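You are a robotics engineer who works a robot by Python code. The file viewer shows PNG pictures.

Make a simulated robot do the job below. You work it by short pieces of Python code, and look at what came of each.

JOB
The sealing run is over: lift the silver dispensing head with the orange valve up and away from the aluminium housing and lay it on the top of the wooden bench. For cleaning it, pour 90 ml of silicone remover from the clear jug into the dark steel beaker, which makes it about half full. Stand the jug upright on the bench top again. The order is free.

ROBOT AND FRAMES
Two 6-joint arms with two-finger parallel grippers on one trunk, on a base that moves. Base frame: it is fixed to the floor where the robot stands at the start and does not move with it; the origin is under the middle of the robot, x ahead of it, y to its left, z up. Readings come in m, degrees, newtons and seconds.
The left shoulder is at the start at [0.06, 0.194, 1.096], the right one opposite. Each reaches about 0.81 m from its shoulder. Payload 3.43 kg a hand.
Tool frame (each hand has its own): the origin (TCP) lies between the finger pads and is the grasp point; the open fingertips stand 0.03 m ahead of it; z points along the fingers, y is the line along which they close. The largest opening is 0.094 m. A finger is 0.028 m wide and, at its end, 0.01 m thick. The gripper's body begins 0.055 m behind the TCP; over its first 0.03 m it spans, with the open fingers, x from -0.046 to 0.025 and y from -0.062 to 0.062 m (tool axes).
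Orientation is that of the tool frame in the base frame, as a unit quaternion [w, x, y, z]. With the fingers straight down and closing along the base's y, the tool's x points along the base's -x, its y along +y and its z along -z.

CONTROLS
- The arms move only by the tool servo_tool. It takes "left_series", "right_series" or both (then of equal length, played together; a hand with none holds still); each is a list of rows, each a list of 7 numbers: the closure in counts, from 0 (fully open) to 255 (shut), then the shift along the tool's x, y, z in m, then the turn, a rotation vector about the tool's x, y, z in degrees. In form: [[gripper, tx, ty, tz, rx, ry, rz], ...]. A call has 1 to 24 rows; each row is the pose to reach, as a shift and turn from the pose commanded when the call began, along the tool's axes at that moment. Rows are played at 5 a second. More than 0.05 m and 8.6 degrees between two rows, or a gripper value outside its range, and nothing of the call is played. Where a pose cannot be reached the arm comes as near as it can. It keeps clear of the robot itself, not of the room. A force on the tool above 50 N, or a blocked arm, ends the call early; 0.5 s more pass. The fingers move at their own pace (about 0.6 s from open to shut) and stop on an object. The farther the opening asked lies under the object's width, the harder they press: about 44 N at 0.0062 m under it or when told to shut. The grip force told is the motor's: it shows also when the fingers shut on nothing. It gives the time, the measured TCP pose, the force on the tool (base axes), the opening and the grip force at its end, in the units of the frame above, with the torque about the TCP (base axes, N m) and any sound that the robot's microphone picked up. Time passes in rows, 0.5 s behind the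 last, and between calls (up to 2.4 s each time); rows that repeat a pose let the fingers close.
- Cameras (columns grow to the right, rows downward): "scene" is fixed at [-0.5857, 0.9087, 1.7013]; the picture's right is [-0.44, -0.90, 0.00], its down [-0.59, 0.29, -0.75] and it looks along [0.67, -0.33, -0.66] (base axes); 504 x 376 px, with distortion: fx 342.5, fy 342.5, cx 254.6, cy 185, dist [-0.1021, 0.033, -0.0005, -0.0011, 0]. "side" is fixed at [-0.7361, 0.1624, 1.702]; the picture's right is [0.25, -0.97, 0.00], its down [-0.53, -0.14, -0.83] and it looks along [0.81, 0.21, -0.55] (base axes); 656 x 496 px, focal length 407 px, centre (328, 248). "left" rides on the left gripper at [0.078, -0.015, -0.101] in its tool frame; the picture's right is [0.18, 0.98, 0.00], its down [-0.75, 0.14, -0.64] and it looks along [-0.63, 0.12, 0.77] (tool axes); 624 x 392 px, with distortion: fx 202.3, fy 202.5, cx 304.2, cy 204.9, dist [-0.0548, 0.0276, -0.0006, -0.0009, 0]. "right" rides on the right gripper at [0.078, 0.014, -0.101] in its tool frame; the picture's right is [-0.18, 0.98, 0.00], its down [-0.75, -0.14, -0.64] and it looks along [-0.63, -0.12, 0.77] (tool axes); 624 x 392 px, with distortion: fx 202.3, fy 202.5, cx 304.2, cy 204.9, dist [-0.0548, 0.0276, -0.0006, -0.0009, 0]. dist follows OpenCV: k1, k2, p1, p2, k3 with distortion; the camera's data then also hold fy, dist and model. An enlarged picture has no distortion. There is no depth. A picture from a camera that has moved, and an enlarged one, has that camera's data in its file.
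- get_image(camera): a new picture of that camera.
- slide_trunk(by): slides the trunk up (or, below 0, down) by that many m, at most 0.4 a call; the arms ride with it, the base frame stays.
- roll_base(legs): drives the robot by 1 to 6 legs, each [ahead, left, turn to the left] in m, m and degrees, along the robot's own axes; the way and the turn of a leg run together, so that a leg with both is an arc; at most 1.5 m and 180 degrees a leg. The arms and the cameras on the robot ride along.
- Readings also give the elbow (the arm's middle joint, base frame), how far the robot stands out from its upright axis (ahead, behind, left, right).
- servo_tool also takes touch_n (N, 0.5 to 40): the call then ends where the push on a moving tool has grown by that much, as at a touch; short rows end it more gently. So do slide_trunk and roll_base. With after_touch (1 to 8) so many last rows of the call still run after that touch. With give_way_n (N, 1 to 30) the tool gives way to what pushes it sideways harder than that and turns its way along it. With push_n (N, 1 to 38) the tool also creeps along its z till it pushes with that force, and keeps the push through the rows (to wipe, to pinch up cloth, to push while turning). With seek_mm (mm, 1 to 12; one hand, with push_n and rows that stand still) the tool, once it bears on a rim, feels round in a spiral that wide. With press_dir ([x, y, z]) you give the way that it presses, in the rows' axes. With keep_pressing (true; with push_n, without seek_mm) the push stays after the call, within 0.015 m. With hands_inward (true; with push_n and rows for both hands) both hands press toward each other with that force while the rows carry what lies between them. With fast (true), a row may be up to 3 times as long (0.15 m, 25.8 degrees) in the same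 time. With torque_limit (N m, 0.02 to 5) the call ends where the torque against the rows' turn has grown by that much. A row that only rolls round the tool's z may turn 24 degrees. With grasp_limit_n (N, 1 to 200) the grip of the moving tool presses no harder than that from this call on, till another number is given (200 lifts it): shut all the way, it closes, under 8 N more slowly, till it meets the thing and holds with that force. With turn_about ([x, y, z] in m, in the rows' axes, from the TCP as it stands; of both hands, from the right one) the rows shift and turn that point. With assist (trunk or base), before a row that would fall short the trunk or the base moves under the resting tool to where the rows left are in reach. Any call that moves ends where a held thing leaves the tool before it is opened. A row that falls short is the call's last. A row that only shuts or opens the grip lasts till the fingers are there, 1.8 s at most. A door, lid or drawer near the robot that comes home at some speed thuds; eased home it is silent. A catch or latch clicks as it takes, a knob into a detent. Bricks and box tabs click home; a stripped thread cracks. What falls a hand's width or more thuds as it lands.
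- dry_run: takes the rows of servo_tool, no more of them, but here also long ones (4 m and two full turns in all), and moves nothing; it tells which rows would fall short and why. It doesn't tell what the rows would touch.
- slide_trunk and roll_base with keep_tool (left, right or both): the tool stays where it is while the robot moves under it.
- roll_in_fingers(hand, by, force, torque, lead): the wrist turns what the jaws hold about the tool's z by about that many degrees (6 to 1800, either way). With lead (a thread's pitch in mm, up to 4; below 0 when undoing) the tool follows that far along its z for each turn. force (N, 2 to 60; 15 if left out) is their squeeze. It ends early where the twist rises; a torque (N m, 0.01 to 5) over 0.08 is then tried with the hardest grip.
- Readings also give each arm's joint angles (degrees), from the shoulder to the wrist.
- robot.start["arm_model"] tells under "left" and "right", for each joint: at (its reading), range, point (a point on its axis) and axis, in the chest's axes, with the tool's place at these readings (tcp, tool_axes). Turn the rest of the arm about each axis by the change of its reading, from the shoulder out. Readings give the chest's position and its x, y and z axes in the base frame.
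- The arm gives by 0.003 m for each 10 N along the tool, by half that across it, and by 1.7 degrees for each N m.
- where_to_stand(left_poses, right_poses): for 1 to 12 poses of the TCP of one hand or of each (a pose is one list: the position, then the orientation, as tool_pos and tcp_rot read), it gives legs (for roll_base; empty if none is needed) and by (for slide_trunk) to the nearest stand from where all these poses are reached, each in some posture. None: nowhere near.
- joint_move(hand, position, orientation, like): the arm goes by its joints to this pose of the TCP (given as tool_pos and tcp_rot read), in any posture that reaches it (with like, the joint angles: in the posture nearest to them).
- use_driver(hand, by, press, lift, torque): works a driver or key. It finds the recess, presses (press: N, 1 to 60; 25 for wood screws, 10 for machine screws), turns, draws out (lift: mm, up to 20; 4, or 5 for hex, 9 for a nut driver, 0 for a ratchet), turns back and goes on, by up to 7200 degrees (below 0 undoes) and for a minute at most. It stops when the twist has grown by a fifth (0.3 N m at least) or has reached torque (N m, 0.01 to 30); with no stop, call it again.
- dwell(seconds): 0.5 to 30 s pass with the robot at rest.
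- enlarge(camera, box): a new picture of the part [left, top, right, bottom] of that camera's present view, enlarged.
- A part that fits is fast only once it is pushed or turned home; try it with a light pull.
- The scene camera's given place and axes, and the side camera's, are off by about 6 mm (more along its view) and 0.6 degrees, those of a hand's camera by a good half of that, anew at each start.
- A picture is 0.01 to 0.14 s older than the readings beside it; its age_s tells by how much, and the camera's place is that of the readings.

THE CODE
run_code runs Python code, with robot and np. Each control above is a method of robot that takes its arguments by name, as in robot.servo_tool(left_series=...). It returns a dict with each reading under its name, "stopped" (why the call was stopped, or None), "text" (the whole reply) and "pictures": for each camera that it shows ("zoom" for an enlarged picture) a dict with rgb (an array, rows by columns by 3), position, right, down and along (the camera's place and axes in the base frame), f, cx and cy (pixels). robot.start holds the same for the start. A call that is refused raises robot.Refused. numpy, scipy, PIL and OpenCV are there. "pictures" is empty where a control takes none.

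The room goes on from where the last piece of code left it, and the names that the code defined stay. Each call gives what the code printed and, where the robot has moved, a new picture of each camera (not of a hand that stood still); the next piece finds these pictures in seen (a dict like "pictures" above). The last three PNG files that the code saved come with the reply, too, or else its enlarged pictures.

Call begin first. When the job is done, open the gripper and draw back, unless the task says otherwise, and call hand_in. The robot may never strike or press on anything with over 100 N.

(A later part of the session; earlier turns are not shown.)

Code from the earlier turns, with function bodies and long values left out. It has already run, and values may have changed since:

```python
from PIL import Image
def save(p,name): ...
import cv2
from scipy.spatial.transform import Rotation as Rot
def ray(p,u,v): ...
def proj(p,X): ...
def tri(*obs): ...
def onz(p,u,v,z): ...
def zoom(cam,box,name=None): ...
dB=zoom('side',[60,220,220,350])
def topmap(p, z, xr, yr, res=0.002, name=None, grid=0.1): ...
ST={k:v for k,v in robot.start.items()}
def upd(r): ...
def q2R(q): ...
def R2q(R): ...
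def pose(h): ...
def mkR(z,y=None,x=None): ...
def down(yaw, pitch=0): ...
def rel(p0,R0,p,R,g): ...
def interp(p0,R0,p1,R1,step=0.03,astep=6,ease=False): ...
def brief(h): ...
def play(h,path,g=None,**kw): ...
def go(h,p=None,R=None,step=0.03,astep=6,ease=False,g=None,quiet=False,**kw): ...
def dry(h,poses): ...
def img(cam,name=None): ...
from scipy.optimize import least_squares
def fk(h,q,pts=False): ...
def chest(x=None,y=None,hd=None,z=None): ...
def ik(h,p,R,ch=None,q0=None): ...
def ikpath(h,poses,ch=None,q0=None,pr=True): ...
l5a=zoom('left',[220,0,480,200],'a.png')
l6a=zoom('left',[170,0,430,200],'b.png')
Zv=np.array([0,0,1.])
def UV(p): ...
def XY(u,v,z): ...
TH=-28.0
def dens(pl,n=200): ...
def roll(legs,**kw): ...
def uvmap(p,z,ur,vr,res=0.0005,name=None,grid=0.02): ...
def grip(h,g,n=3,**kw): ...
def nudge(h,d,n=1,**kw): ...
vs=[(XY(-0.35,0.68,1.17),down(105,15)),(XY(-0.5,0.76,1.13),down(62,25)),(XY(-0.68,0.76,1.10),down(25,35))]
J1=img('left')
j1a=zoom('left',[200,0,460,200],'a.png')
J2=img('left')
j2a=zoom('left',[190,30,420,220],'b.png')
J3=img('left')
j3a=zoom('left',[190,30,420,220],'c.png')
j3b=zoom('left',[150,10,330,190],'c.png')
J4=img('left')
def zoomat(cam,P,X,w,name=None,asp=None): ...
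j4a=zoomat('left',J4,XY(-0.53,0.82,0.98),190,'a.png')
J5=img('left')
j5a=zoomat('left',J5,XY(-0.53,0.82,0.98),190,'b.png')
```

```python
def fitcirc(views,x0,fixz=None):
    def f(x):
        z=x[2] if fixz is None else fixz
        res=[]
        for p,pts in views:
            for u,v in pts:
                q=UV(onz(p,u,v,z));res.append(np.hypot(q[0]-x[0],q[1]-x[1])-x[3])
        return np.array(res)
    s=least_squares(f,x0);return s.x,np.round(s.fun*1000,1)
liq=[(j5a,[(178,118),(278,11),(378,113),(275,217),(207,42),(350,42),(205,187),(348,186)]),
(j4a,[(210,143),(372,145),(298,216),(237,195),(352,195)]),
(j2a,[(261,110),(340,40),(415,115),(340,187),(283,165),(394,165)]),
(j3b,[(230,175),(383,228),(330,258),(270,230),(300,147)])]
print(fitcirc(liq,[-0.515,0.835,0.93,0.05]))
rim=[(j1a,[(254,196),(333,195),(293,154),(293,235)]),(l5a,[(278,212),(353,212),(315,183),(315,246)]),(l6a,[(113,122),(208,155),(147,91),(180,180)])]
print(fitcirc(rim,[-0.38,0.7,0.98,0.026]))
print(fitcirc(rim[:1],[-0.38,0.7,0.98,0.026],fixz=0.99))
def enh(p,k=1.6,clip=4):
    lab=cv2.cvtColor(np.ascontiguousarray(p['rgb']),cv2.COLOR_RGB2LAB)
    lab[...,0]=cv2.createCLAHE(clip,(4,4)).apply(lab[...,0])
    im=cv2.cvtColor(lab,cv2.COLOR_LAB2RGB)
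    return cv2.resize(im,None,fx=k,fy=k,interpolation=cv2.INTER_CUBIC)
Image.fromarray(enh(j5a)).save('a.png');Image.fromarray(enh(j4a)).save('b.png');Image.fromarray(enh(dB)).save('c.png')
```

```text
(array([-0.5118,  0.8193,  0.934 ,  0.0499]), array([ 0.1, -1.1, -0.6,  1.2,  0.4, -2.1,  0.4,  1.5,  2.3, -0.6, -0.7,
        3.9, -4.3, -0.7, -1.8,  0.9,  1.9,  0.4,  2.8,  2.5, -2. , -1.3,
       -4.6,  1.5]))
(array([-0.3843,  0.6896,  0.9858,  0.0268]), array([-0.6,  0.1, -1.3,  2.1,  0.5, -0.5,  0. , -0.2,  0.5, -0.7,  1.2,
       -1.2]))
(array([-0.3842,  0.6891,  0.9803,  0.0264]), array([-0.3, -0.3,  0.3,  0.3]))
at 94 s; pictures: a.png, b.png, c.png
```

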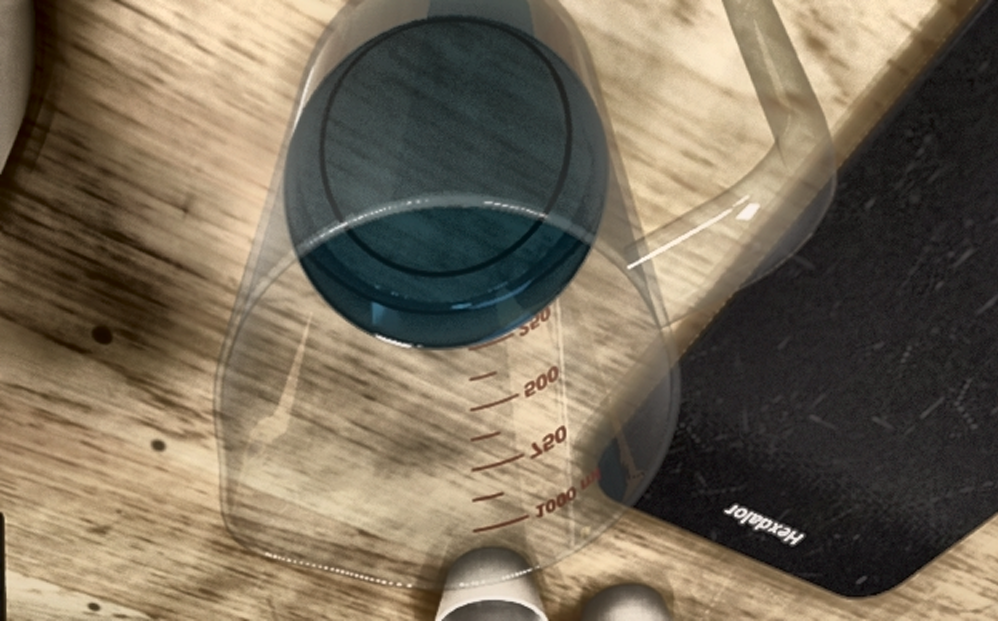

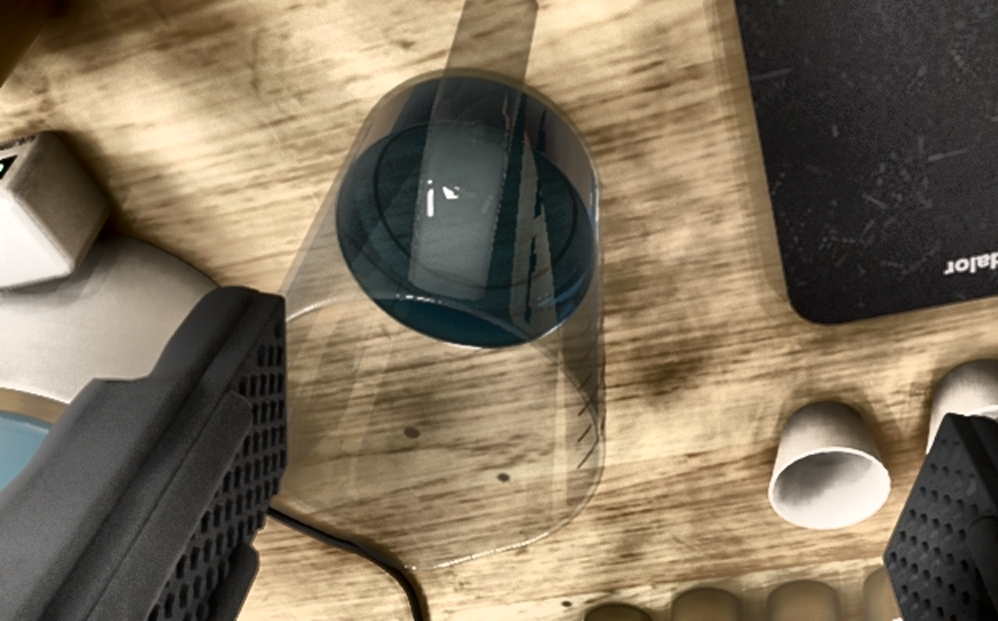

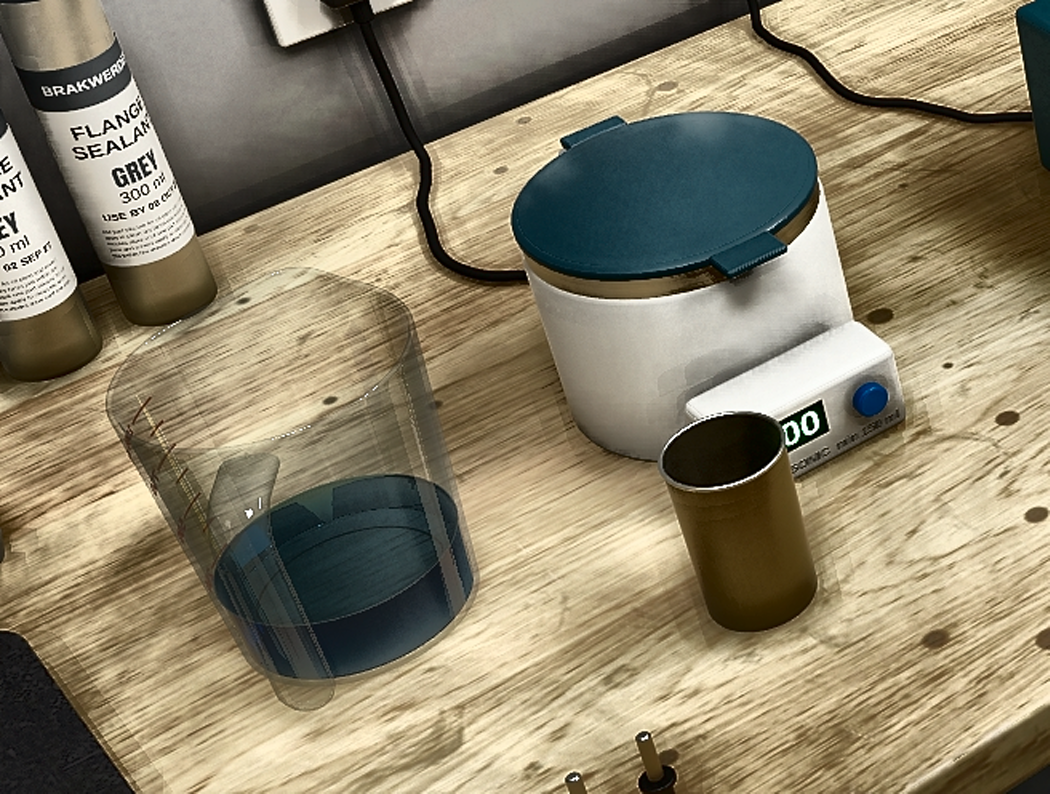

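```python
def corr(p,d):
    q=dict(p);B=np.stack([p['right'],p['down'],p['along']],1)
    q['position']=np.array(p['position'])+B@d[3:6]
    B2=B@Rot.from_rotvec(d[:3]).as_matrix()
    q['right'],q['down'],q['along']=B2.T
    return q
def rays(p,uv):
    uv=np.array(uv,float).reshape(-1,1,2)
    K=np.array([[p['f'],0,p['cx']],[0,p.get('fy',p['f']),p['cy']],[0,0,1]])
    xy=cv2.undistortPointsIter(uv,K,np.array(p.get('dist',np.zeros(5)),float),None,None,(3,50,1e-9))[:,0]
    return np.c_[xy,np.ones(len(xy))]
def plane_pts(p,c,z):
    B=np.stack([p['right'],p['down'],p['along']],1);d=c@B.T;o=np.array(p['position'])
    return o+d*((z-o[2])/d[:,2])[:,None]
def matches(views,ur,vr,z=0.90,res=0.0007,half=22,srch=20,thr=0.8):
    maps=[]
    for p in views:
        im=uvmap(p,z,ur,vr,res,None,0);g=cv2.cvtColor(im,cv2.COLOR_RGB2GRAY).astype('f4')
        r,gg,b=[im[...,i].astype(float) for i in range(3)]
        wood=((r>110)&(r>b+15)&(r<b+110)).astype('u1');wood=cv2.morphologyEx(wood,cv2.MORPH_CLOSE,np.ones((15,15),'u1'))
        g=cv2.GaussianBlur(g,(0,0),1.5)-cv2.GaussianBlur(g,(0,0),8)
        maps.append((g,cv2.erode(wood,np.ones((2*half+10,2*half+10),'u1'))))
    out=[]
    for i in range(len(views)):
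        for j in range(i+1,len(views)):
            (a,ma),(b,mb)=maps[i],maps[j]
            for r in range(half+srch,a.shape[0]-half-srch,25):
                for c in range(half+srch,a.shape[1]-half-srch,25):
                    if not(ma[r,c] and mb[r,c]): continue
                    m=cv2.matchTemplate(b[r-half-srch:r+half+srch+1,c-half-srch:c+half+srch+1],a[r-half:r+half+1,c-half:c+half+1],cv2.TM_CCOEFF_NORMED)
                    _,mx,_,(x,y)=cv2.minMaxLoc(m)
                    if mx<thr or not(3<x<2*srch-3 and 3<y<2*srch-3): continue
                    if mx-max(m[y-3,x],m[y+3,x])<0.03: continue
                    dx=0.5*(m[y,x-1]-m[y,x+1])/(m[y,x-1]-2*mx+m[y,x+1]);dy=0.5*(m[y-1,x]-m[y+1,x])/(m[y-1,x]-2*mx+m[y+1,x])
                    A=XY(ur[1]-r*res,vr[1]-c*res,z);Bp=XY(ur[1]-(r+y+dy-srch)*res,vr[1]-(c+x+dx-srch)*res,z)
                    out.append((i,j,proj(views[i],A)[0],proj(views[j],Bp)[0]))
    return out
def calib(views,ms,fixz=None):
    from collections import defaultdict
    G=defaultdict(list)
    for i,j,a,b in ms:G[i,j].append((a,b))
    G={k:(rays(views[k[0]],[x[0] for x in v]),rays(views[k[1]],[x[1] for x in v])) for k,v in G.items()}
    print({k:len(v[0]) for k,v in G.items()})
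    def f(x):
        vs=[corr(p,x) for p in views];z=x[6]
        r=[((plane_pts(vs[i],a,z)-plane_pts(vs[j],b,z))[:,:2].ravel()*1000)/np.sqrt(max(1,len(a)/10)) for (i,j),(a,b) in G.items()]
        return np.r_[np.concatenate(r),x[:3]/0.006,x[3:6]/0.003,(z-0.90)/(0.004 if fixz is None else 1e-4)]
    x0=np.r_[np.zeros(6),0.9];s=least_squares(f,x0,loss='soft_l1',x_scale=0.003)
    print('before',np.median(abs(f(x0))),'after',np.median(abs(s.fun)),'rot deg',np.degrees(s.x[:3]),'t',s.x[3:6],'z',s.x[6])
    return s.x
VL=[J1,J2,J3,J4,J5,j1a,j2a,j3a,j4a,j5a]
ms=matches(VL,(-0.85,-0.1),(0.53,1.15),thr=0.75);print(len(ms))
dL=calib(VL,ms)
```

```text
3011
{(0, 1): 53, (0, 2): 31, (0, 3): 84, (0, 4): 91, (0, 5): 191, (0, 6): 24, (0, 7): 23, (0, 8): 15, (0, 9): 4, (1, 2): 76, (1, 3): 74, (1, 4): 112, (1, 5): 28, (1, 6): 219, (1, 7): 67, (1, 8): 43, (1, 9): 23, (2, 3): 137, (2, 4): 79, (2, 5): 13, (2, 6): 48, (2, 7): 213, (2, 8): 61, (2, 9): 18, (3, 4): 104, (3, 5): 54, (3, 6): 56, (3, 7): 82, (3, 8): 135, (3, 9): 11, (4, 5): 23, (4, 6): 90, (4, 7): 73, (4, 8): 65, (4, 9): 84, (5, 6): 25, (5, 7): 16, (5, 8): 17, (5, 9): 17, (6, 7): 89, (6, 8): 91, (6, 9): 55, (7, 8): 89, (7, 9): 49, (8, 9): 59}
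before 0.47296627146945236 after 0.25054357857937914 rot deg [-0.2188  0.2695  0.0431] t [ 0.0017 -0.0023 -0.0027] z 0.8975266294366004
at 94 s; pictures: none, as the robot has not moved
```

```python
ZB=0.8975
C=lambda p:corr(p,dL)
jc,e=fitcirc([(C(p),x) for p,x in liq],[-0.515,0.835,0.93,0.05]);print(jc,e)
bk,e=fitcirc([(C(p),x) for p,x in rim],[-0.38,0.7,0.98,0.026]);print(bk,e)
X,e=tri((C(j3b),270,52),(C(J5),381,40),(C(j1a),343,323),(C(l6a),354,242));print('handle tip',UV(X),e)
ht=UV(X);az=np.degrees(np.arctan2(jc[1]-ht[1],jc[0]-ht[0]));print('az',az)
X,e=tri((C(j5a),140,335),(C(j4a),255,355),(C(j2a),240,298));print('spout',UV(X),e,np.degrees(np.arctan2(UV(X)[1]-jc[1],UV(X)[0]-jc[0])))
def planemap(p,O,ex,ey,xr,yr,res=0.0003,grid=0.01,name=None,clip=3):
    # image right = ex, up = ey
    xs=np.arange(xr[0],xr[1],res);ys=np.arange(yr[1],yr[0],-res)
    Xg,Yg=np.meshgrid(xs,ys);P=np.array(O)+Xg.reshape(-1,1)*ex+Yg.reshape(-1,1)*ey
    Cc=P-np.array(p['position']);c=np.stack([Cc@p['right'],Cc@p['down'],Cc@p['along']],1)
    x=c[:,0]/c[:,2];y=c[:,1]/c[:,2]
    if 'dist' in p:
        k1,k2,p1,p2,k3=p['dist'];r2=x*x+y*y;f=1+k1*r2+k2*r2**2+k3*r2**3
        x,y=x*f+2*p1*x*y+p2*(r2+2*x*x),y*f+p1*(r2+2*y*y)+2*p2*x*y
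    u=x*p['f']+p['cx'];v=y*p.get('fy',p['f'])+p['cy']
    im=cv2.remap(enh(p,1,clip) if clip else np.ascontiguousarray(p['rgb']),u.reshape(Xg.shape).astype('f4'),v.reshape(Xg.shape).astype('f4'),cv2.INTER_CUBIC)
    if grid:
        ov=im.copy()
        for g in np.arange(np.ceil(xr[0]/grid)*grid,xr[1],grid):
            c_=int(round((g-xr[0])/res));cv2.line(ov,(c_,0),(c_,im.shape[0]),(255,0,0),1);cv2.putText(im,'%d'%round(g*1000),(c_+1,10),0,0.33,(255,255,0),1);cv2.putText(ov,'%d'%round(g*1000),(c_+1,10),0,0.33,(255,255,0),1)
        for g in np.arange(np.ceil(yr[0]/grid)*grid,yr[1],grid):
            r=int(round((yr[1]-g)/res));cv2.line(ov,(0,r),(im.shape[1],r),(255,0,0),1);cv2.putText(im,'%d'%round(g*1000),(1,r-1),0,0.33,(255,255,0),1);cv2.putText(ov,'%d'%round(g*1000),(1,r-1),0,0.33,(255,255,0),1)
        im=cv2.addWeighted(im,.8,ov,.2,0)
    if name: Image.fromarray(im).save(name)
    return im
def azv(a): return XY(np.cos(np.radians(a)),np.sin(np.radians(a)),0)
O=XY(jc[0],jc[1],ZB)
planemap(C(j5a),O,azv(az),Zv,(-0.13,0.09),(-0.02,0.19),name='a.png');
planemap(C(l6a),O,azv(az),Zv,(-0.13,0.09),(-0.02,0.19),name='b.png');
planemap(C(j2a),O,azv(az),Zv,(-0.13,0.09),(-0.02,0.19),name='c.png');
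```

```text
[-0.5147  0.818   0.9321  0.0503] [-0.2  0.1 -0.3 -0.1  1.  -1.1 -0.8  0.8  1.1 -0.2  0.9  4.2 -2.7 -0.7
 -1.1  0.8  1.1 -0.2  2.3  1.1 -1.5 -0.  -4.6  0.1]
[-0.3853  0.6861  0.9848  0.0269] [-0.3 -0.2 -0.5  1.5  0.1 -0.1 -0.   0.   0.2 -0.6  0.8 -0.9]
handle tip [-0.5606  0.7341  0.9257] [0.0015, 0.002, 0.002, 0.0007]
az 61.30176092986862
spout [-0.4719  0.8849  1.0344] [0.003, 0.0019, 0.0046] 57.37332253971209
at 94 s; pictures: a.png, b.png, c.png
```

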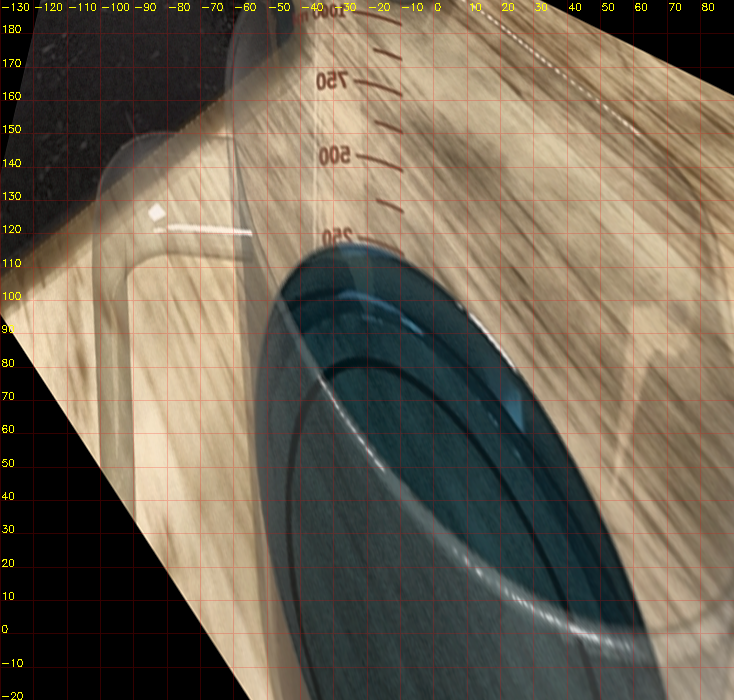

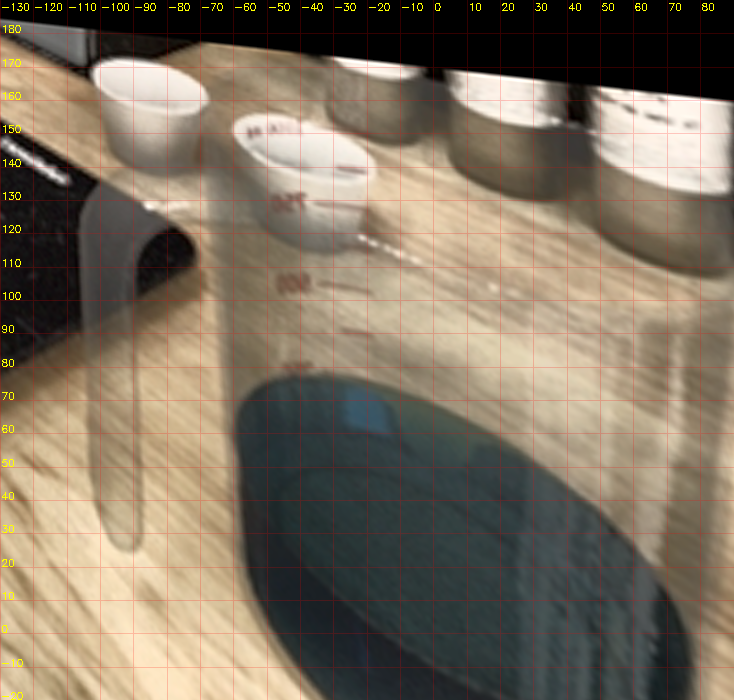

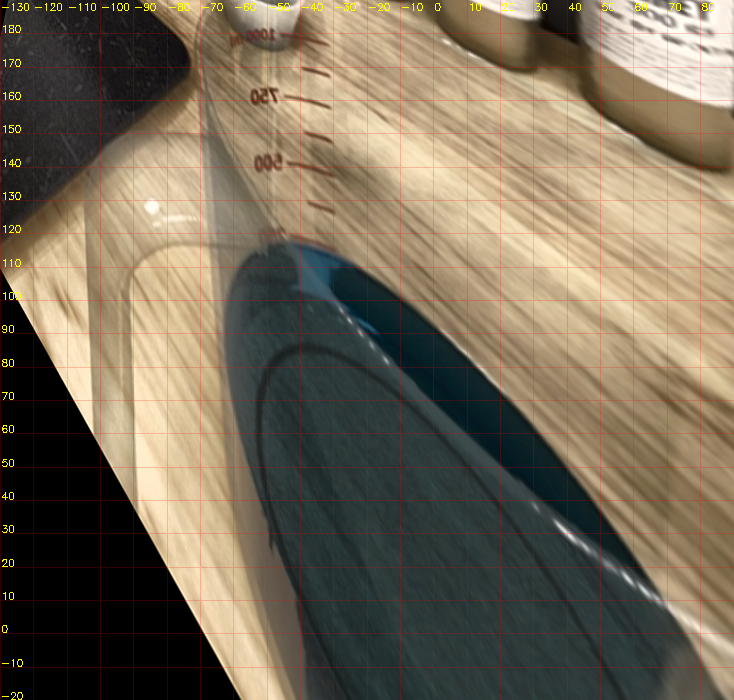

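```python
A=azv(az);Bv=np.cross(A,Zv)
planemap(C(j3b),O-0.096*A,Bv,Zv,(-0.07,0.07),(0,0.16),res=0.00025,name='a.png');
planemap(C(j4a),O-0.096*A,Bv,Zv,(-0.07,0.07),(0,0.16),res=0.00025,name='b.png');
rimj=[(C(j5a),[(136,232),(160,178),(205,140),(275,122),(340,131),(392,165),(424,238),(410,285),(360,340),(300,362)]),
(C(j2a),[(219,215),(245,183),(285,164),(335,158),(385,170),(425,200),(441,240)]),
(C(j4a),[(180,200),(225,186),(275,186),(330,210),(370,262),(375,305),(340,335)])]
print(fitcirc(rimj,[-0.515,0.82,1.04,0.058]))
ims=[planemap(C(p),O+0.142*Zv,Bv,A,(-0.08,0.08),(-0.11,0.09),res=0.0003) for p in (j5a,j2a)]
Image.fromarray(np.hstack(ims)).save('c.png')
```

```text
(array([-0.514 ,  0.8171,  1.0394,  0.0593]), array([-0.1,  0.8,  1.5,  1.3,  1.4,  1. ,  1.1, -0.7, -1.1, -1.8, -0.4,
       -1.6, -1.6, -0.7, -0.5, -0.3,  1.2, -1. , -1.1,  0.7,  0.1, -1.7,
        2.3,  1. ]))
at 94 s; pictures: a.png, b.png, c.png
```

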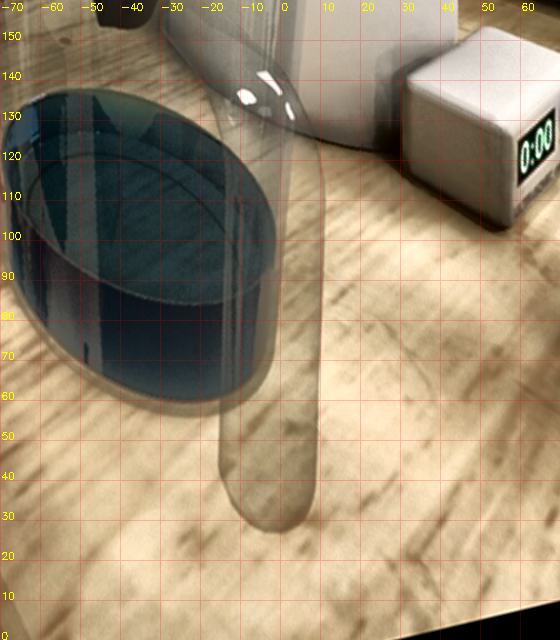

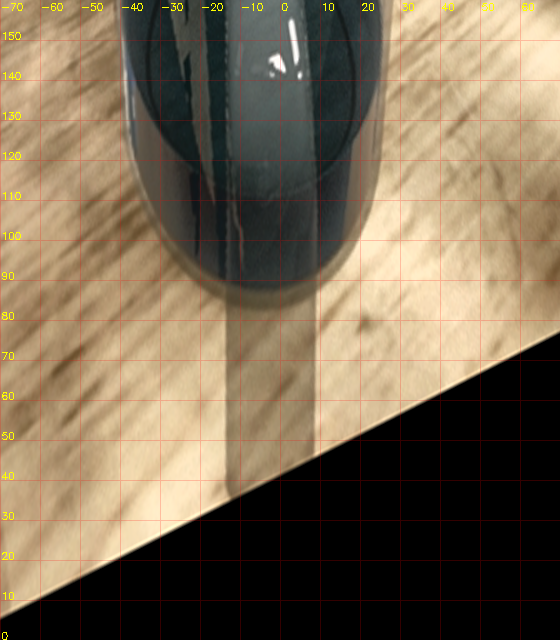

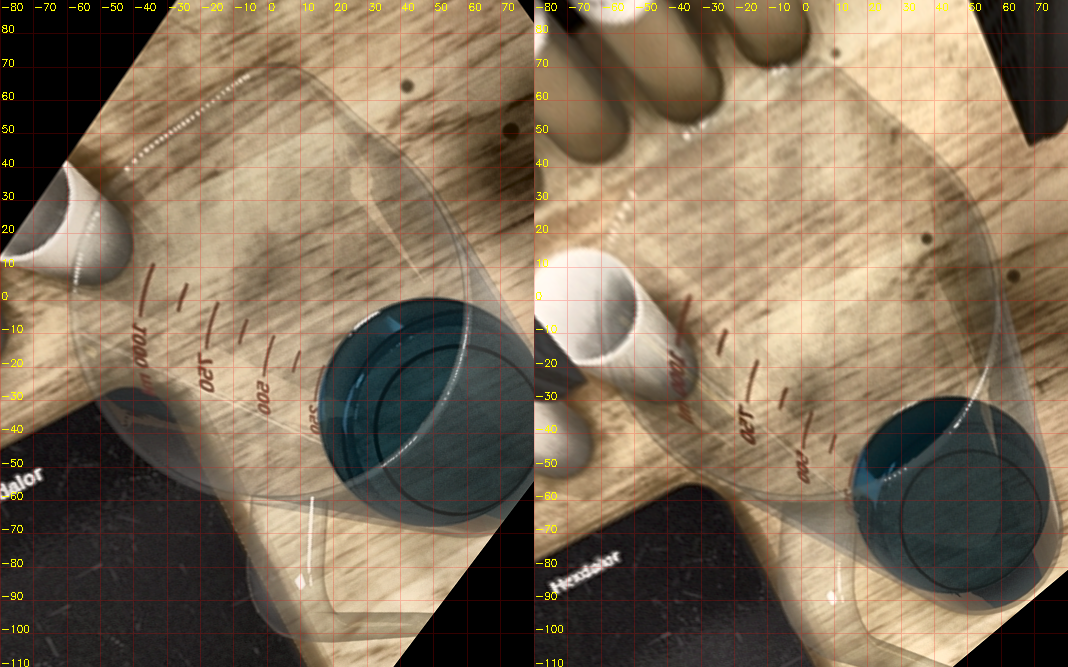

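```python
AZ=59.5;JC=np.array([-0.5143,0.8175]);O=XY(*JC,ZB)
LIP=np.array([0.0705,0,0.142])
g_=0.001
gx,gy,gz=np.meshgrid(np.arange(-0.06,0.075,g_)+g_/2,np.arange(-0.06,0.06,g_)+g_/2,np.arange(0.003,0.142,g_)+g_/2,indexing='ij')
rr=0.0485+0.068*gz;ph=np.abs(np.arctan2(gy,gx))
sp=0.0125*np.clip((gz-0.10)/0.042,0,1)**1.5*np.clip(1-ph/0.65,0,1)**1.5
ins=np.hypot(gx,gy)<rr+sp
VX,VZ=gx[ins],gz[ins]
def keep(th):
    t=np.radians(th);return float(np.sum((VZ-LIP[2])*np.cos(t)-(VX-LIP[0])*np.sin(t)<0))*g_**3*1e6
print([(t,round(keep(t))) for t in range(56,80,2)])
print('vol at level',[(z,round(float(np.sum(VZ<z))*1e-3)) for z in (0.024,0.034,0.035,0.036)])
def jugR(az,tilt): return Rot.from_euler('z',az+TH,degrees=True)*Rot.from_euler('y',tilt,degrees=True)
def lookat(h,cam,tgt,yaw,px=(304,80)):
    # tool pose with its camera at cam, tgt at pixel px; yaw = wanted heading of tool -x
    pc=np.array([0.078,-0.015 if h=='left' else 0.014,-0.101]);s=1 if h=='left' else -1
    B=np.array([[0.18*s,0.98,0],[-0.75,0.14*s,-0.64],[-0.63,0.12*s,0.77]]).T
    d=B@np.array([(px[0]-304)/202,(px[1]-205)/202,1]);d/=np.linalg.norm(d)
    w=np.array(tgt)-np.array(cam);w/=np.linalg.norm(w)
    R=down(yaw);a=R.apply(d);ax=np.cross(a,w);R=Rot.from_rotvec(ax/np.linalg.norm(ax)*np.arccos(a@w))*R
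    return np.array(cam)-R.apply(pc),R
def mkgrasp(pit,zg=0.105): return np.array([-0.096,0,zg]),down(0,90-pit)
def toolfromlip(lip,az,tilt,G):
    R=jugR(az,tilt);return np.array(lip)+R.apply(G[0]-LIP),R*G[1]
BK=XY(bk[0],bk[1],bk[2])
def leftposes(G,paz):
    lip0=O+jugR(AZ,0).apply(LIP);p,R=toolfromlip(lip0,AZ,0,G)
    L=[(p-R.apply([0,0,0.08]),R),(p,R),(p+[0,0,0.08],R)]
    for t,dz,db in [(0,0.12,0.04),(30,0.10,0.03),(55,0.045,0.015),(66,0.014,0.006),(76,0.012,0.006)]:
        L.append(toolfromlip(BK+[0,0,dz]-db*azv(paz),paz,t,G))
    return L
for pit in (35,45):
  G=mkgrasp(pit)
  for (bu,bv,hd,paz) in [(-0.55,0.13,62,20),(-0.55,0.13,45,20),(-0.45,0.13,62,20),(-0.6,0.15,45,30),(-0.55,0.15,45,0),(-0.5,0.15,45,10)]:
    b=XY(bu,bv,0);ch=chest(b[0],b[1],hd,1.14)
    o=ikpath('left',leftposes(G,paz),ch,q0=[0,0,0,100,0,10,0],pr=False)
    print(pit,bu,bv,hd,paz,'err',max(e for q,e in o).__round__(1))
    for i in (0,1,3,5,7): print('    ',o[i][0].round(0))
```

```text
[(56, 324), (58, 281), (60, 239), (62, 201), (64, 165), (66, 132), (68, 102), (70, 76), (72, 52), (74, 32), (76, 17), (78, 6)]
vol at level [(0.024, 161), (0.034, 241), (0.035, 249), (0.036, 257)]
35 -0.55 0.13 62 20 err 16.2
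     [-11.  33.   0. 123.  -8. -23. -20.]
     [-12.  48.   0. 108.  -7. -22. -20.]
     [  -3.   30.    0.  118. -108.  -32.   47.]
     [ -20.   39.    0.   81. -164.  -61.  123.]
     [ -27.   76.    0.   11. -164. -115.  152.]
35 -0.55 0.13 45 20 err 16.6
     [  7.  21.   0. 136. -10. -30. -20.]
     [  6.  35.   0. 122.  -8. -30. -21.]
     [  17.   16.    0.  130. -103.  -34.   37.]
     [  -3.   22.    0.   99. -164.  -53.  120.]
     [ -12.   63.    0.   27. -164. -115.  155.]
35 -0.45 0.13 62 20 err 17.4
     [  4.  27.   0. 124. -42. -22.   2.]
     [  1.  42.   0. 111. -35. -22.  -2.]
     [  11.   26.    0.  115. -123.  -43.   51.]
     [  -9.   28.    0.   93. -164.  -56.  110.]
     [ -18.   68.    0.   21. -164. -115.  143.]
35 -0.6 0.15 45 30 err 0.0
     [ -3.  24.   0. 138.   6. -34. -27.]
     [ -2.  38.   0. 123.   4. -34. -27.]
     [ -1.  14.   0. 146. -45. -27.  -1.]
     [-27.  32.   0.  87. -19.  72.  -8.]
     [-30.  65.   0.  32. -22. 114. -14.]
35 -0.55 0.15 45 0 err 18.6
     [  7.  19.   0. 140.  -8. -32. -21.]
     [  6.  34.   0. 127.  -6. -33. -22.]
     [  19.   29.    0.  104. -134.  -55.   55.]
     [  -1.   25.    0.   94. -164.  -56.   98.]
     [ -10.   65.    0.   21. -164. -115.  132.]
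35 -0.5 0.15 45 10 err 18.7
     [ 17.  15.   0. 141. -25. -30. -12.]
     [ 14.  31.   0. 128. -19. -32. -16.]
     [  27.   19.    0.  118. -127.  -49.   47.]
     [   4.   16.    0.  104. -164.  -52.  102.]
     [  -4.   35.    0.   77. -164.  -80.  124.]
45 -0.55 0.13 62 20 err 4.3
     [-15.  32.   0. 114.  36.  -6. -60.]
     [-14.  47.   0. 102.  25.  -7. -50.]
     [  -8.   29.    0.  115.   49.   27. -107.]
     [-34.  54.   0.  53. -22.  93. -32.]
     [-41.  76.   0.  20. -34. 115. -36.]
45 -0.55 0.13 45 20 err 1.0
     [  3.  19.   0. 128.  15. -11. -41.]
     [  4.  34.   0. 117.  10. -15. -36.]
     [  11.   14.    0.  128.   56.   26. -118.]
     [-20.  36.   0.  78. -24.  84. -25.]
     [-26.  62.   0.  38. -33. 115. -29.]
45 -0.45 0.13 62 20 err 0.8
     [  -0.   26.    0.  116.   95.    5. -131.]
     [  -1.   41.    0.  106.  131.    6. -166.]
     [   6.   24.    0.  113.   42.   38. -111.]
     [-26.  42.   0.  71. -25.  85. -38.]
     [-33.  68.   0.  31. -37. 115. -41.]
45 -0.6 0.15 45 30 err 7.0
     [ -6.  21.   0. 130.  34. -17. -52.]
     [ -4.  36.   0. 118.  24. -19. -44.]
     [  -6.   12.    0.  141.  126.   11. -166.]
     [ -32.   36.    0.   84.  155.  -79. -172.]
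     [ -32.   60.    0.   47.  158. -110. -172.]
45 -0.55 0.15 45 0 err 0.0
     [  2.  17.   0. 132.  15. -13. -40.]
     [  3.  32.   0. 122.  10. -18. -35.]
     [  15.   26.    0.  103.   35.   50. -113.]
     [-19.  37.   0.  74. -27.  83. -47.]
     [-28.  59.   0.  44. -39. 109. -45.]
45 -0.5 0.15 45 10 err 0.0
     [ 11.  13.   0. 133. -16. -10. -16.]
     [ 11.  28.   0. 124.  -8. -16. -23.]
     [  22.   17.    0.  117.   41.   43. -118.]
     [-15.  29.   0.  86. -27.  80. -38.]
     [-24.  50.   0.  59. -36. 105. -35.]
at 94 s; pictures: none, as the robot has not moved
```

```python
def leftposes(G,paz):
    lip0=O+jugR(AZ,0).apply(LIP);p,R=toolfromlip(lip0,AZ,0,G)
    L=[(p-R.apply([0,0,0.08]),R),(p,R),(p+[0,0,0.12],R)]
    for t,dz,db in [(0,0.12,0.04),(30,0.08,0.03),(50,0.03,0.015),(62,0.014,0.006),(72,0.012,0.006)]:
        L.append(toolfromlip(BK+[0,0,dz]-db*azv(paz),paz,t,G))
    return L
import itertools,time
t0=time.time();res=[]
G=mkgrasp(45)
for bu,bv,hd,paz in itertools.product((-0.55,-0.45,-0.35),(0.12,0.17),(45,62),(0,20)):
    b=XY(bu,bv,0);L=leftposes(G,paz)
    o=ikpath('left',L[:2],chest(b[0],b[1],hd,1.0),q0=[0,0,0,100,0,30,0],pr=False)
    o+=ikpath('left',L[2:],chest(b[0],b[1],hd,1.14),q0=o[-1][0],pr=False)
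    Q=np.array([q for q,e in o]);err=max(e for q,e in o)
    print(bu,bv,hd,paz,'err %.1f'%err,'J6',Q[:,5].round(0),'J5',Q[:,4].round(0),'J4',Q[:,3].min().round(),Q[:,3].max().round())
print(time.time()-t0)
```

```text
-0.55 0.12 45 0 err 20.4 J6 [  19.   12.    9.  -53.  -54.  -52.  -59. -115.] J5 [ -26.  -36.  -46. -147. -164. -164. -164. -164.] J4 17.0 113.0
-0.55 0.12 45 20 err 17.9 J6 [  19.   12.    9.  -27.  -39.  -51.  -76. -115.] J5 [ -26.  -36.  -46. -125. -164. -164. -164. -164.] J4 31.0 125.0
-0.55 0.12 62 0 err 3.3 J6 [ 22.  17.  14.  58.  71.  89. 108. 110.] J5 [-20. -23. -27.  30.  -5. -22. -32. -40.] J4 13.0 100.0
-0.55 0.12 62 20 err 3.4 J6 [ 22.  17.  14.  28.  54.  82. 112. 115.] J5 [-20. -23. -27.  47.  -9. -20. -27. -33.] J4 17.0 112.0
-0.55 0.17 45 0 err 20.4 J6 [  19.   11.    8.  -48.  -48.  -47.  -55. -115.] J5 [ -35.  -59.  -79. -144. -164. -164. -164. -164.] J4 32.0 123.0
-0.55 0.17 45 20 err 17.5 J6 [  19.   11.    8.  -24.  -36.  -47.  -69. -115.] J5 [ -35.  -59.  -79. -117. -164. -164. -164. -164.] J4 42.0 136.0
-0.55 0.17 62 0 err 19.6 J6 [  19.   13.   10.  -51.  -54.  -55.  -68. -115.] J5 [ -28.  -39.  -49. -147. -164. -164. -164. -164.] J4 14.0 111.0
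-0.55 0.17 62 20 err 16.9 J6 [  19.   13.   10.  -24.  -39.  -54. -115. -115.] J5 [ -28.  -39.  -49. -123. -164. -164. -164. -164.] J4 22.0 124.0
-0.45 0.12 45 0 err 0.0 J6 [23. 14. 11. 63. 64. 73. 83. 95.] J5 [  8.  11.  18.  30.  -5. -26. -34. -40.] J4 66.0 114.0
-0.45 0.12 45 20 err 0.0 J6 [ 23.  14.  11.  40.  51.  70.  86. 100.] J5 [  8.  11.  18.  45.  -9. -25. -30. -33.] J4 66.0 122.0
-0.45 0.12 62 0 err 0.0 J6 [ 24.  18.  15.  67.  71.  81.  93. 107.] J5 [  2.   2.   5.  27.  -5. -24. -33. -41.] J4 29.0 102.0
-0.45 0.12 62 20 err 0.0 J6 [ 24.  18.  15.  38.  55.  76.  94. 114.] J5 [  2.   2.   5.  41.  -8. -23. -28. -35.] J4 29.0 111.0
-0.45 0.17 45 0 err 0.0 J6 [22. 10.  7. 59. 59. 68. 79. 90.] J5 [  7.  11.  25.  31.  -6. -27. -34. -39.] J4 82.0 124.0
-0.45 0.17 45 20 err 0.0 J6 [22. 10.  7. 38. 48. 67. 81. 95.] J5 [  7.  11.  25.  49. -10. -25. -29. -31.] J4 82.0 133.0
-0.45 0.17 62 0 err 0.0 J6 [21. 13.  9. 60. 64. 74. 85. 97.] J5 [  0.   0.   4.  29.  -6. -24. -32. -38.] J4 59.0 113.0
-0.45 0.17 62 20 err 0.0 J6 [ 21.  13.   9.  35.  51.  71.  87. 103.] J5 [  0.   0.   4.  45.  -9. -23. -27. -31.] J4 59.0 123.0
-0.35 0.12 45 0 err 0.0 J6 [35. 25. 23. 76. 69. 70. 78. 87.] J5 [ 27.  32.  37.  27.  -4. -26. -37. -44.] J4 79.0 108.0
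-0.35 0.12 45 20 err 0.0 J6 [35. 25. 23. 54. 56. 68. 81. 93.] J5 [ 27.  32.  37.  39.  -5. -26. -33. -37.] J4 79.0 113.0
-0.35 0.12 62 0 err 0.0 J6 [33. 26. 23. 79. 76. 78. 85. 94.] J5 [ 17.  20.  23.  24.  -5. -25. -35. -43.] J4 56.0 98.0
-0.35 0.12 62 20 err 0.0 J6 [ 33.  26.  23.  51.  59.  73.  87. 101.] J5 [ 17.  20.  23.  35.  -7. -25. -32. -37.] J4 56.0 103.0
-0.35 0.17 45 0 err 0.0 J6 [35. 23. 21. 72. 64. 66. 74. 84.] J5 [ 30.  38.  45.  27.  -4. -27. -37. -43.] J4 93.0 118.0
-0.35 0.17 45 20 err 0.0 J6 [35. 23. 21. 53. 53. 65. 78. 90.] J5 [ 30.  38.  45.  40.  -5. -27. -33. -36.] J4 94.0 123.0
-0.35 0.17 62 0 err 0.0 J6 [31. 21. 19. 72. 68. 71. 79. 88.] J5 [ 20.  24.  30.  25.  -5. -26. -35. -42.] J4 75.0 109.0
-0.35 0.17 62 20 err 0.0 J6 [31. 21. 19. 48. 55. 69. 82. 95.] J5 [ 20.  24.  30.  37.  -7. -26. -31. -35.] J4 75.0 115.0
6.61336874961853
at 94 s; pictures: none, as the robot has not moved
```

```python
def rob(x,y,z):
    c,Cm=chest();return np.r_[(c+Cm@np.array([x,y,0]))[:2],z]
hd=ST['robot x, y, heading'][2]
go('left',XY(-0.35,0.62,1.25),down(45,15),step=0.04,quiet=True)
go('left',rob(0.42,0.25,1.25),down(hd+5,15),step=0.04)
d=XY(-0.41,0.12,0)-np.r_[ST['robot x, y, heading'][:2],0];dl=Rot.from_euler('z',-hd,degrees=True).apply(d);print(dl)
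r=roll([[0,0,52-hd]])
hd=ST['robot x, y, heading'][2]
d=XY(-0.41,0.12,0)-np.r_[ST['robot x, y, heading'][:2],0];dl=Rot.from_euler('z',-hd,degrees=True).apply(d);print(dl)
r=roll([[float(dl[0]),float(dl[1]),0]]);brief('left');brief('right')
```

```text
["left joints allow a turn about the tool's z of: [180.0, -160.0]"]
["left joints allow a turn about the tool's z of: [190.0, -150.0]"]
left t 99.6 pos [0.0764 0.3423 1.2437] z [ 0.241 -0.093 -0.966] y [ 0.361  0.933 -0.   ] F [0.3, -0.5, -1.2] T [0.02, 0.03, 0.01] open 0.094 gf 0.1 J [-12.9, -0.2, 0.0, 92.3, -24.1, 78.2, 18.1] stop None
[0.0972 0.0457 0.    ]
None [-0.4133, 0.3038, 52.3] UV [-0.5065  0.0744  1.0966] [0.457, 0.318, 0.362, 0.359] [-0.525, 0.065]
[ 0.0616 -0.0884  0.    ]
None [-0.3055, 0.3009, 52.4] UV [-0.4085  0.1177  1.0957] [0.456, 0.306, 0.364, 0.358] [-0.525, 0.065]
left t 111.8 pos [-0.248   0.7822  1.2456] z [ 0.142  0.216 -0.966] y [-0.841  0.541 -0.003] F [-0.5, 0.5, 0.0] T [0.0, -0.03, -0.02] open 0.094 gf 0.1 J [-13.0, -0.3, 0.0, 92.3, -24.1, 78.3, 18.1] stop None
right t 111.8 pos [0.1698 0.4494 1.1992] z [-0.001  0.002 -1.   ] y [-0.792  0.611  0.002] F [-0.8, -0.6, -0.9] T [0.02, -0.01, -0.02] open 0.094 gf 0.0 J [-3.6, 6.1, 0.0, 89.7, -20.1, 85.8, 5.4] stop None
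at 112 s; pictures: scene, right, left, side
```

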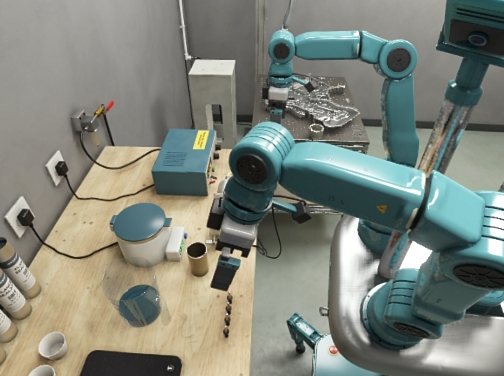

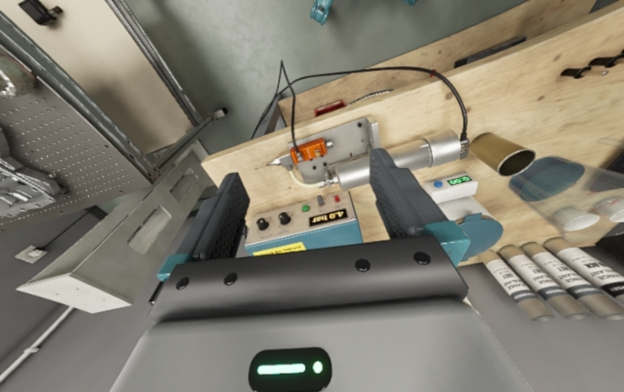

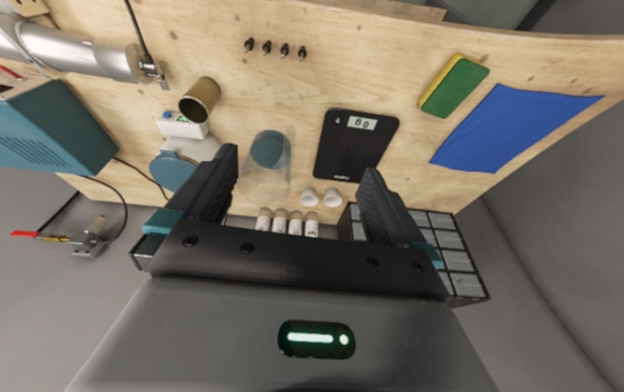

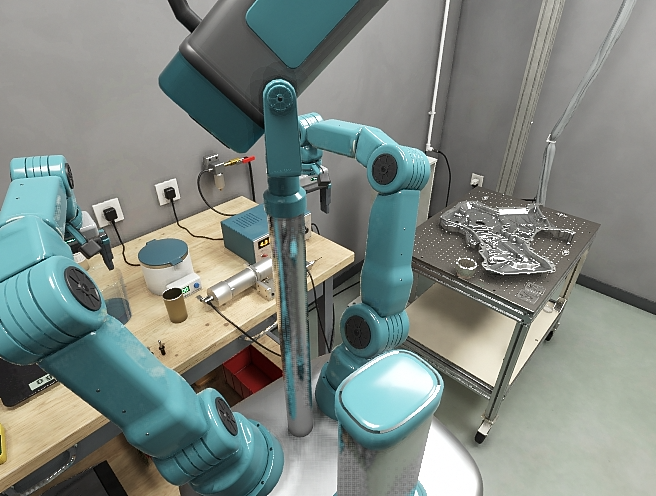

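```python
KL=seen['left'];KR=seen['right']
tg=BK+[0,0,-0.02]
RV=[lookat('right',XY(-0.22,0.58,1.25),tg,40),lookat('right',XY(-0.30,0.60,1.20),tg,20),lookat('right',XY(-0.385,0.675,1.21),tg,40),lookat('right',XY(-0.27,0.68,1.20),tg,62)]
for p,R in RV: print(UV(p),UV(R.as_matrix()[:,2]))
ikpath('right',RV)
```

```text
[-0.2413  0.6695  1.1605] [-0.5466  0.1804 -0.8178]
[-0.2874  0.6778  1.0987] [-0.43    0.2313 -0.8727]
[-0.3515  0.7343  1.1012] [-0.0799 -0.0751 -0.994 ]
[-0.3107  0.7459  1.0976] [-0.4574 -0.1186 -0.8813]
[0.101 0.704 1.16 ] [-10.  37.   0.  64.  14.  72.  12.] 0.0
[0.064 0.733 1.099] [-15.  39.   0.  75.   6.  56.  39.] 0.0
[0.034 0.813 1.101] [-26.  73.   0.  13. -13.  99.  37.] 3.5
[0.076 0.804 1.098] [-15.  71.   0.  13.   9.  97.   5.] 3.4
at 112 s; pictures: none, as the robot has not moved
```

```python
go('right',*RV[0],step=0.03);K1=img('right');k1=zoomat('right',K1,tg,110,'a.png');k1w=zoomat('right',K1,tg,280)
go('right',*RV[1],step=0.02);K2=img('right');k2=zoomat('right',K2,tg,110,'b.png');k2w=zoomat('right',K2,tg,280)
P3=lookat('right',XY(-0.37,0.60,1.21),tg,20);ikpath('right',[P3])
go('right',*P3,step=0.02);K3=img('right');k3=zoomat('right',K3,tg,110,'c.png');k3w=zoomat('right',K3,tg,280)
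```

```text
["right joints allow a turn about the tool's z of: [160.0, -180.0]"]
right t 114.8 pos [0.1037 0.7049 1.1595] z [-0.395  0.416 -0.819] y [-0.586  0.572  0.573] F [0.4, 0.2, -0.2] T [0.0, 0.01, 0.02] open 0.094 gf 0.0 J [-9.5, 36.5, 0.0, 64.5, 14.2, 71.9, 12.3] stop None
["right joints allow a turn about the tool's z of: [130.0, -210.0]"]
right t 116.7 pos [0.0637 0.7351 1.1004] z [-0.278  0.402 -0.873] y [-0.337  0.81   0.48 ] F [0.2, 0.3, -0.2] T [0.02, 0.02, 0.02] open 0.094 gf 0.1 J [-15.4, 38.9, 0.0, 74.6, 6.5, 56.2, 39.1] stop None
[0.029 0.75  1.116] [-26.  42.   0.  70. -14.  62.  60.] 0.0
["right joints allow a turn about the tool's z of: [110.0, -230.0]"]
right t 117.8 pos [0.0289 0.7491 1.1141] z [-0.036  0.297 -0.954] y [-0.37   0.883  0.289] F [0.8, 0.5, 1.2] T [-0.03, -0.01, 0.01] open 0.094 gf 0.1 J [-26.4, 41.4, 0.0, 70.2, -14.0, 61.4, 60.5] stop None
at 118 s; pictures: scene, right, side, a.png, b.png, c.png
```

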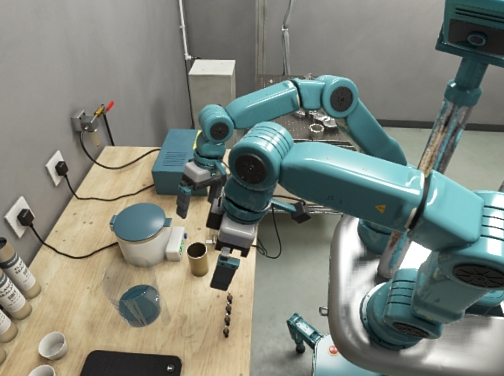

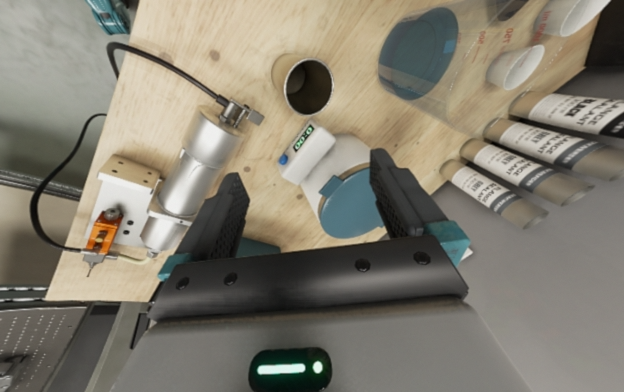

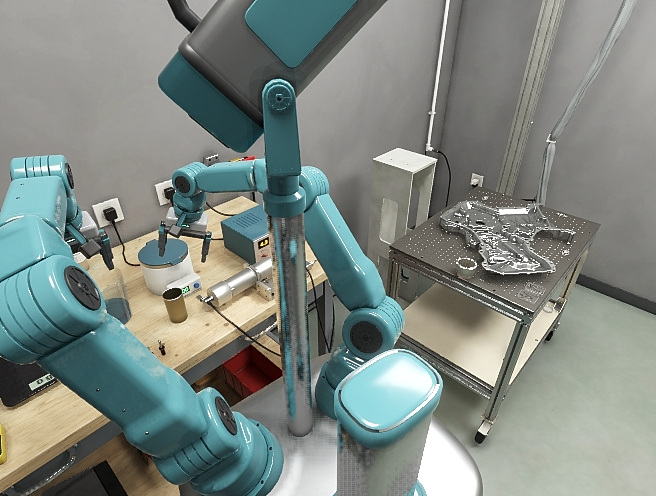

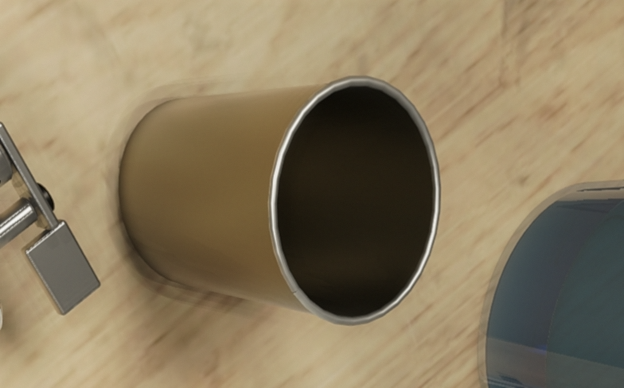

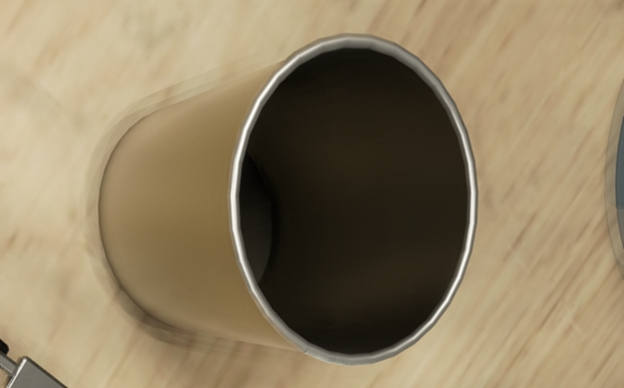

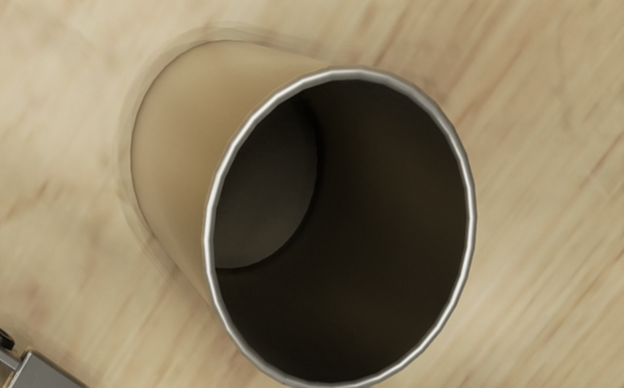

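```python
VR=[KR,K1,K2,K3,k1w,k2w,k3w]
msr=matches(VR,(-0.75,0.1),(0.53,1.0),thr=0.75)
dR=calib(VR,msr)
CR=lambda p:corr(p,dR)
def rimfit_pts(p,c0,r0,z0,n=48,lo=-0.005,hi=0.004):
    # inner edge of the bright rim, found along radial lines
    g=cv2.GaussianBlur(cv2.cvtColor(np.ascontiguousarray(p['rgb']),cv2.COLOR_RGB2GRAY).astype('f4'),(0,0),0.8)
    pts=[]
    for a in np.linspace(0,360,n,endpoint=False):
        rs=np.linspace(r0+lo,r0+hi,90);uv=proj(p,XY(c0[0],c0[1],z0)+rs[:,None]*azv(a))
        if uv.min()<1 or uv[:,0].max()>g.shape[1]-2 or uv[:,1].max()>g.shape[0]-2: continue
        s=cv2.remap(g,uv[:,0].astype('f4')[None],uv[:,1].astype('f4')[None],cv2.INTER_LINEAR)[0]
        i=np.argmax(s>s[0]+25)
        if i>0: pts.append(uv[i])
    return pts
rv=[(CR(p),rimfit_pts(CR(p),bk,0.025,0.985)) for p in (k1,k2,k3)]
bi,e=fitcirc(rv,[-0.385,0.686,0.985,0.025]);print('inner rim',bi,np.std(e),[len(x[1]) for x in rv])
for v in rv: print(fitcirc([v],bi,fixz=bi[2])[0])
outer=[(CR(k2),[(99,208),(112,150),(150,110),(112,270),(150,318)]),(CR(k3),[(131,150),(150,85),(185,50),(230,40),(145,222)]),(CR(k1),[(118,180),(135,128),(165,103),(130,240),(160,276)])]
print('base',fitcirc(outer,bi,fixz=ZB))
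flo=[(CR(k3),[(317,155),(308,205),(280,248),(232,268),(305,105)]),(CR(k2),[(272,228),(265,185),(265,270)])]
def fz(x): return [np.hypot(*(UV(onz(p,u,v,x[0]))[:2]-bi[:2]))-x[1] for p,pts in flo for u,v in pts]
s=least_squares(fz,[0.9,0.024]);print('floor',s.x,s.fun)
```

```text
{(0, 1): 60, (0, 2): 41, (0, 3): 21, (0, 4): 44, (0, 5): 13, (0, 6): 2, (1, 2): 62, (1, 3): 45, (1, 4): 128, (1, 5): 37, (1, 6): 24, (2, 3): 86, (2, 4): 52, (2, 5): 94, (2, 6): 40, (3, 4): 31, (3, 5): 41, (3, 6): 81, (4, 5): 44, (4, 6): 29, (5, 6): 38}
before 0.26616037064134646 after 0.1983324015428709 rot deg [-0.2793  0.3927 -0.3494] t [-0.0027 -0.0036 -0.0023] z 0.8989596867294551
inner rim [-0.3831  0.6839  0.9868  0.0249] 0.31242306341306647 [48, 48, 42]
[-0.3831  0.6836  0.9868  0.0248]
[-0.3832  0.6837  0.9868  0.025 ]
[-0.383   0.6845  0.9844  0.0251]
base (array([-0.3832,  0.6845,  0.9868,  0.0242]), array([ 0. ,  0.6,  1.2,  0.1,  0.7, -0.2, -0.4, -0.4, -0.5,  0.8, -0.6,
       -0.4,  0. , -0.7, -0.2]))
floor [0.8962 0.024 ] [-0.      0.0003  0.0008  0.0004 -0.0009 -0.0002 -0.0004  0.    ]
at 118 s; pictures: none, as the robot has not moved
```

```python
BK=XY(-0.3835,0.6845,0.987)
go('right',XY(-0.2,0.55,1.27),down(45,15),step=0.035)
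r=upd(robot.slide_trunk(by=-0.10));print(r['stopped'],ST['chest position']);brief('left')
G=mkgrasp(45)
lip0=O+jugR(AZ,0).apply(LIP);pg,Rg=toolfromlip(lip0,AZ,0,G)
pre=pg-Rg.apply([0,0,0.085]);print(UV(pg),UV(pre))
ikpath('left',interp(*pose('left'),pre,Rg,0.04,10)+[(pg,Rg)])
```

```text
["right joints allow a turn about the tool's z of: [130.0, -200.0]"]
right t 119.7 pos [0.0809 0.5802 1.269 ] z [ 0.184  0.191 -0.964] y [-0.713  0.701  0.003] F [-0.8, 0.6, -1.1] T [0.0, 0.0, 0.02] open 0.094 gf 0.0 J [-28.9, 14.0, 0.0, 77.9, -26.4, 85.1, 34.9] stop None
None [-0.3038, 0.2962, 0.9963]
left t 121.4 pos [-0.2452  0.7826  1.1466] z [ 0.141  0.217 -0.966] y [-0.841  0.541 -0.001] F [0.3, 0.1, -0.2] T [0.04, 0.03, 0.05] open 0.094 gf 0.0 J [-13.1, -0.3, 0.0, 92.2, -24.1, 78.4, 18.1] stop None
[-0.563   0.7348  1.0025] [-0.5935  0.683   1.0626]
[-0.235  0.807  1.126] [ -8.  -1.   0.  97. -22.  64.   9.] 0.0
[-0.224  0.832  1.105] [ -3.  -1.   0. 102. -17.  50.  -3.] 0.0
[-0.214  0.857  1.084] [  3.   1.   0. 105.  -7.  38. -20.] 0.0
[-0.203  0.882  1.063] [  9.   4.   0. 107.  12.  28. -47.] 0.0
[-0.152  0.913  1.002] [  8.  18.   0. 103.  15.  19. -49.] 0.0
at 121 s; pictures: scene, right, left, side
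```

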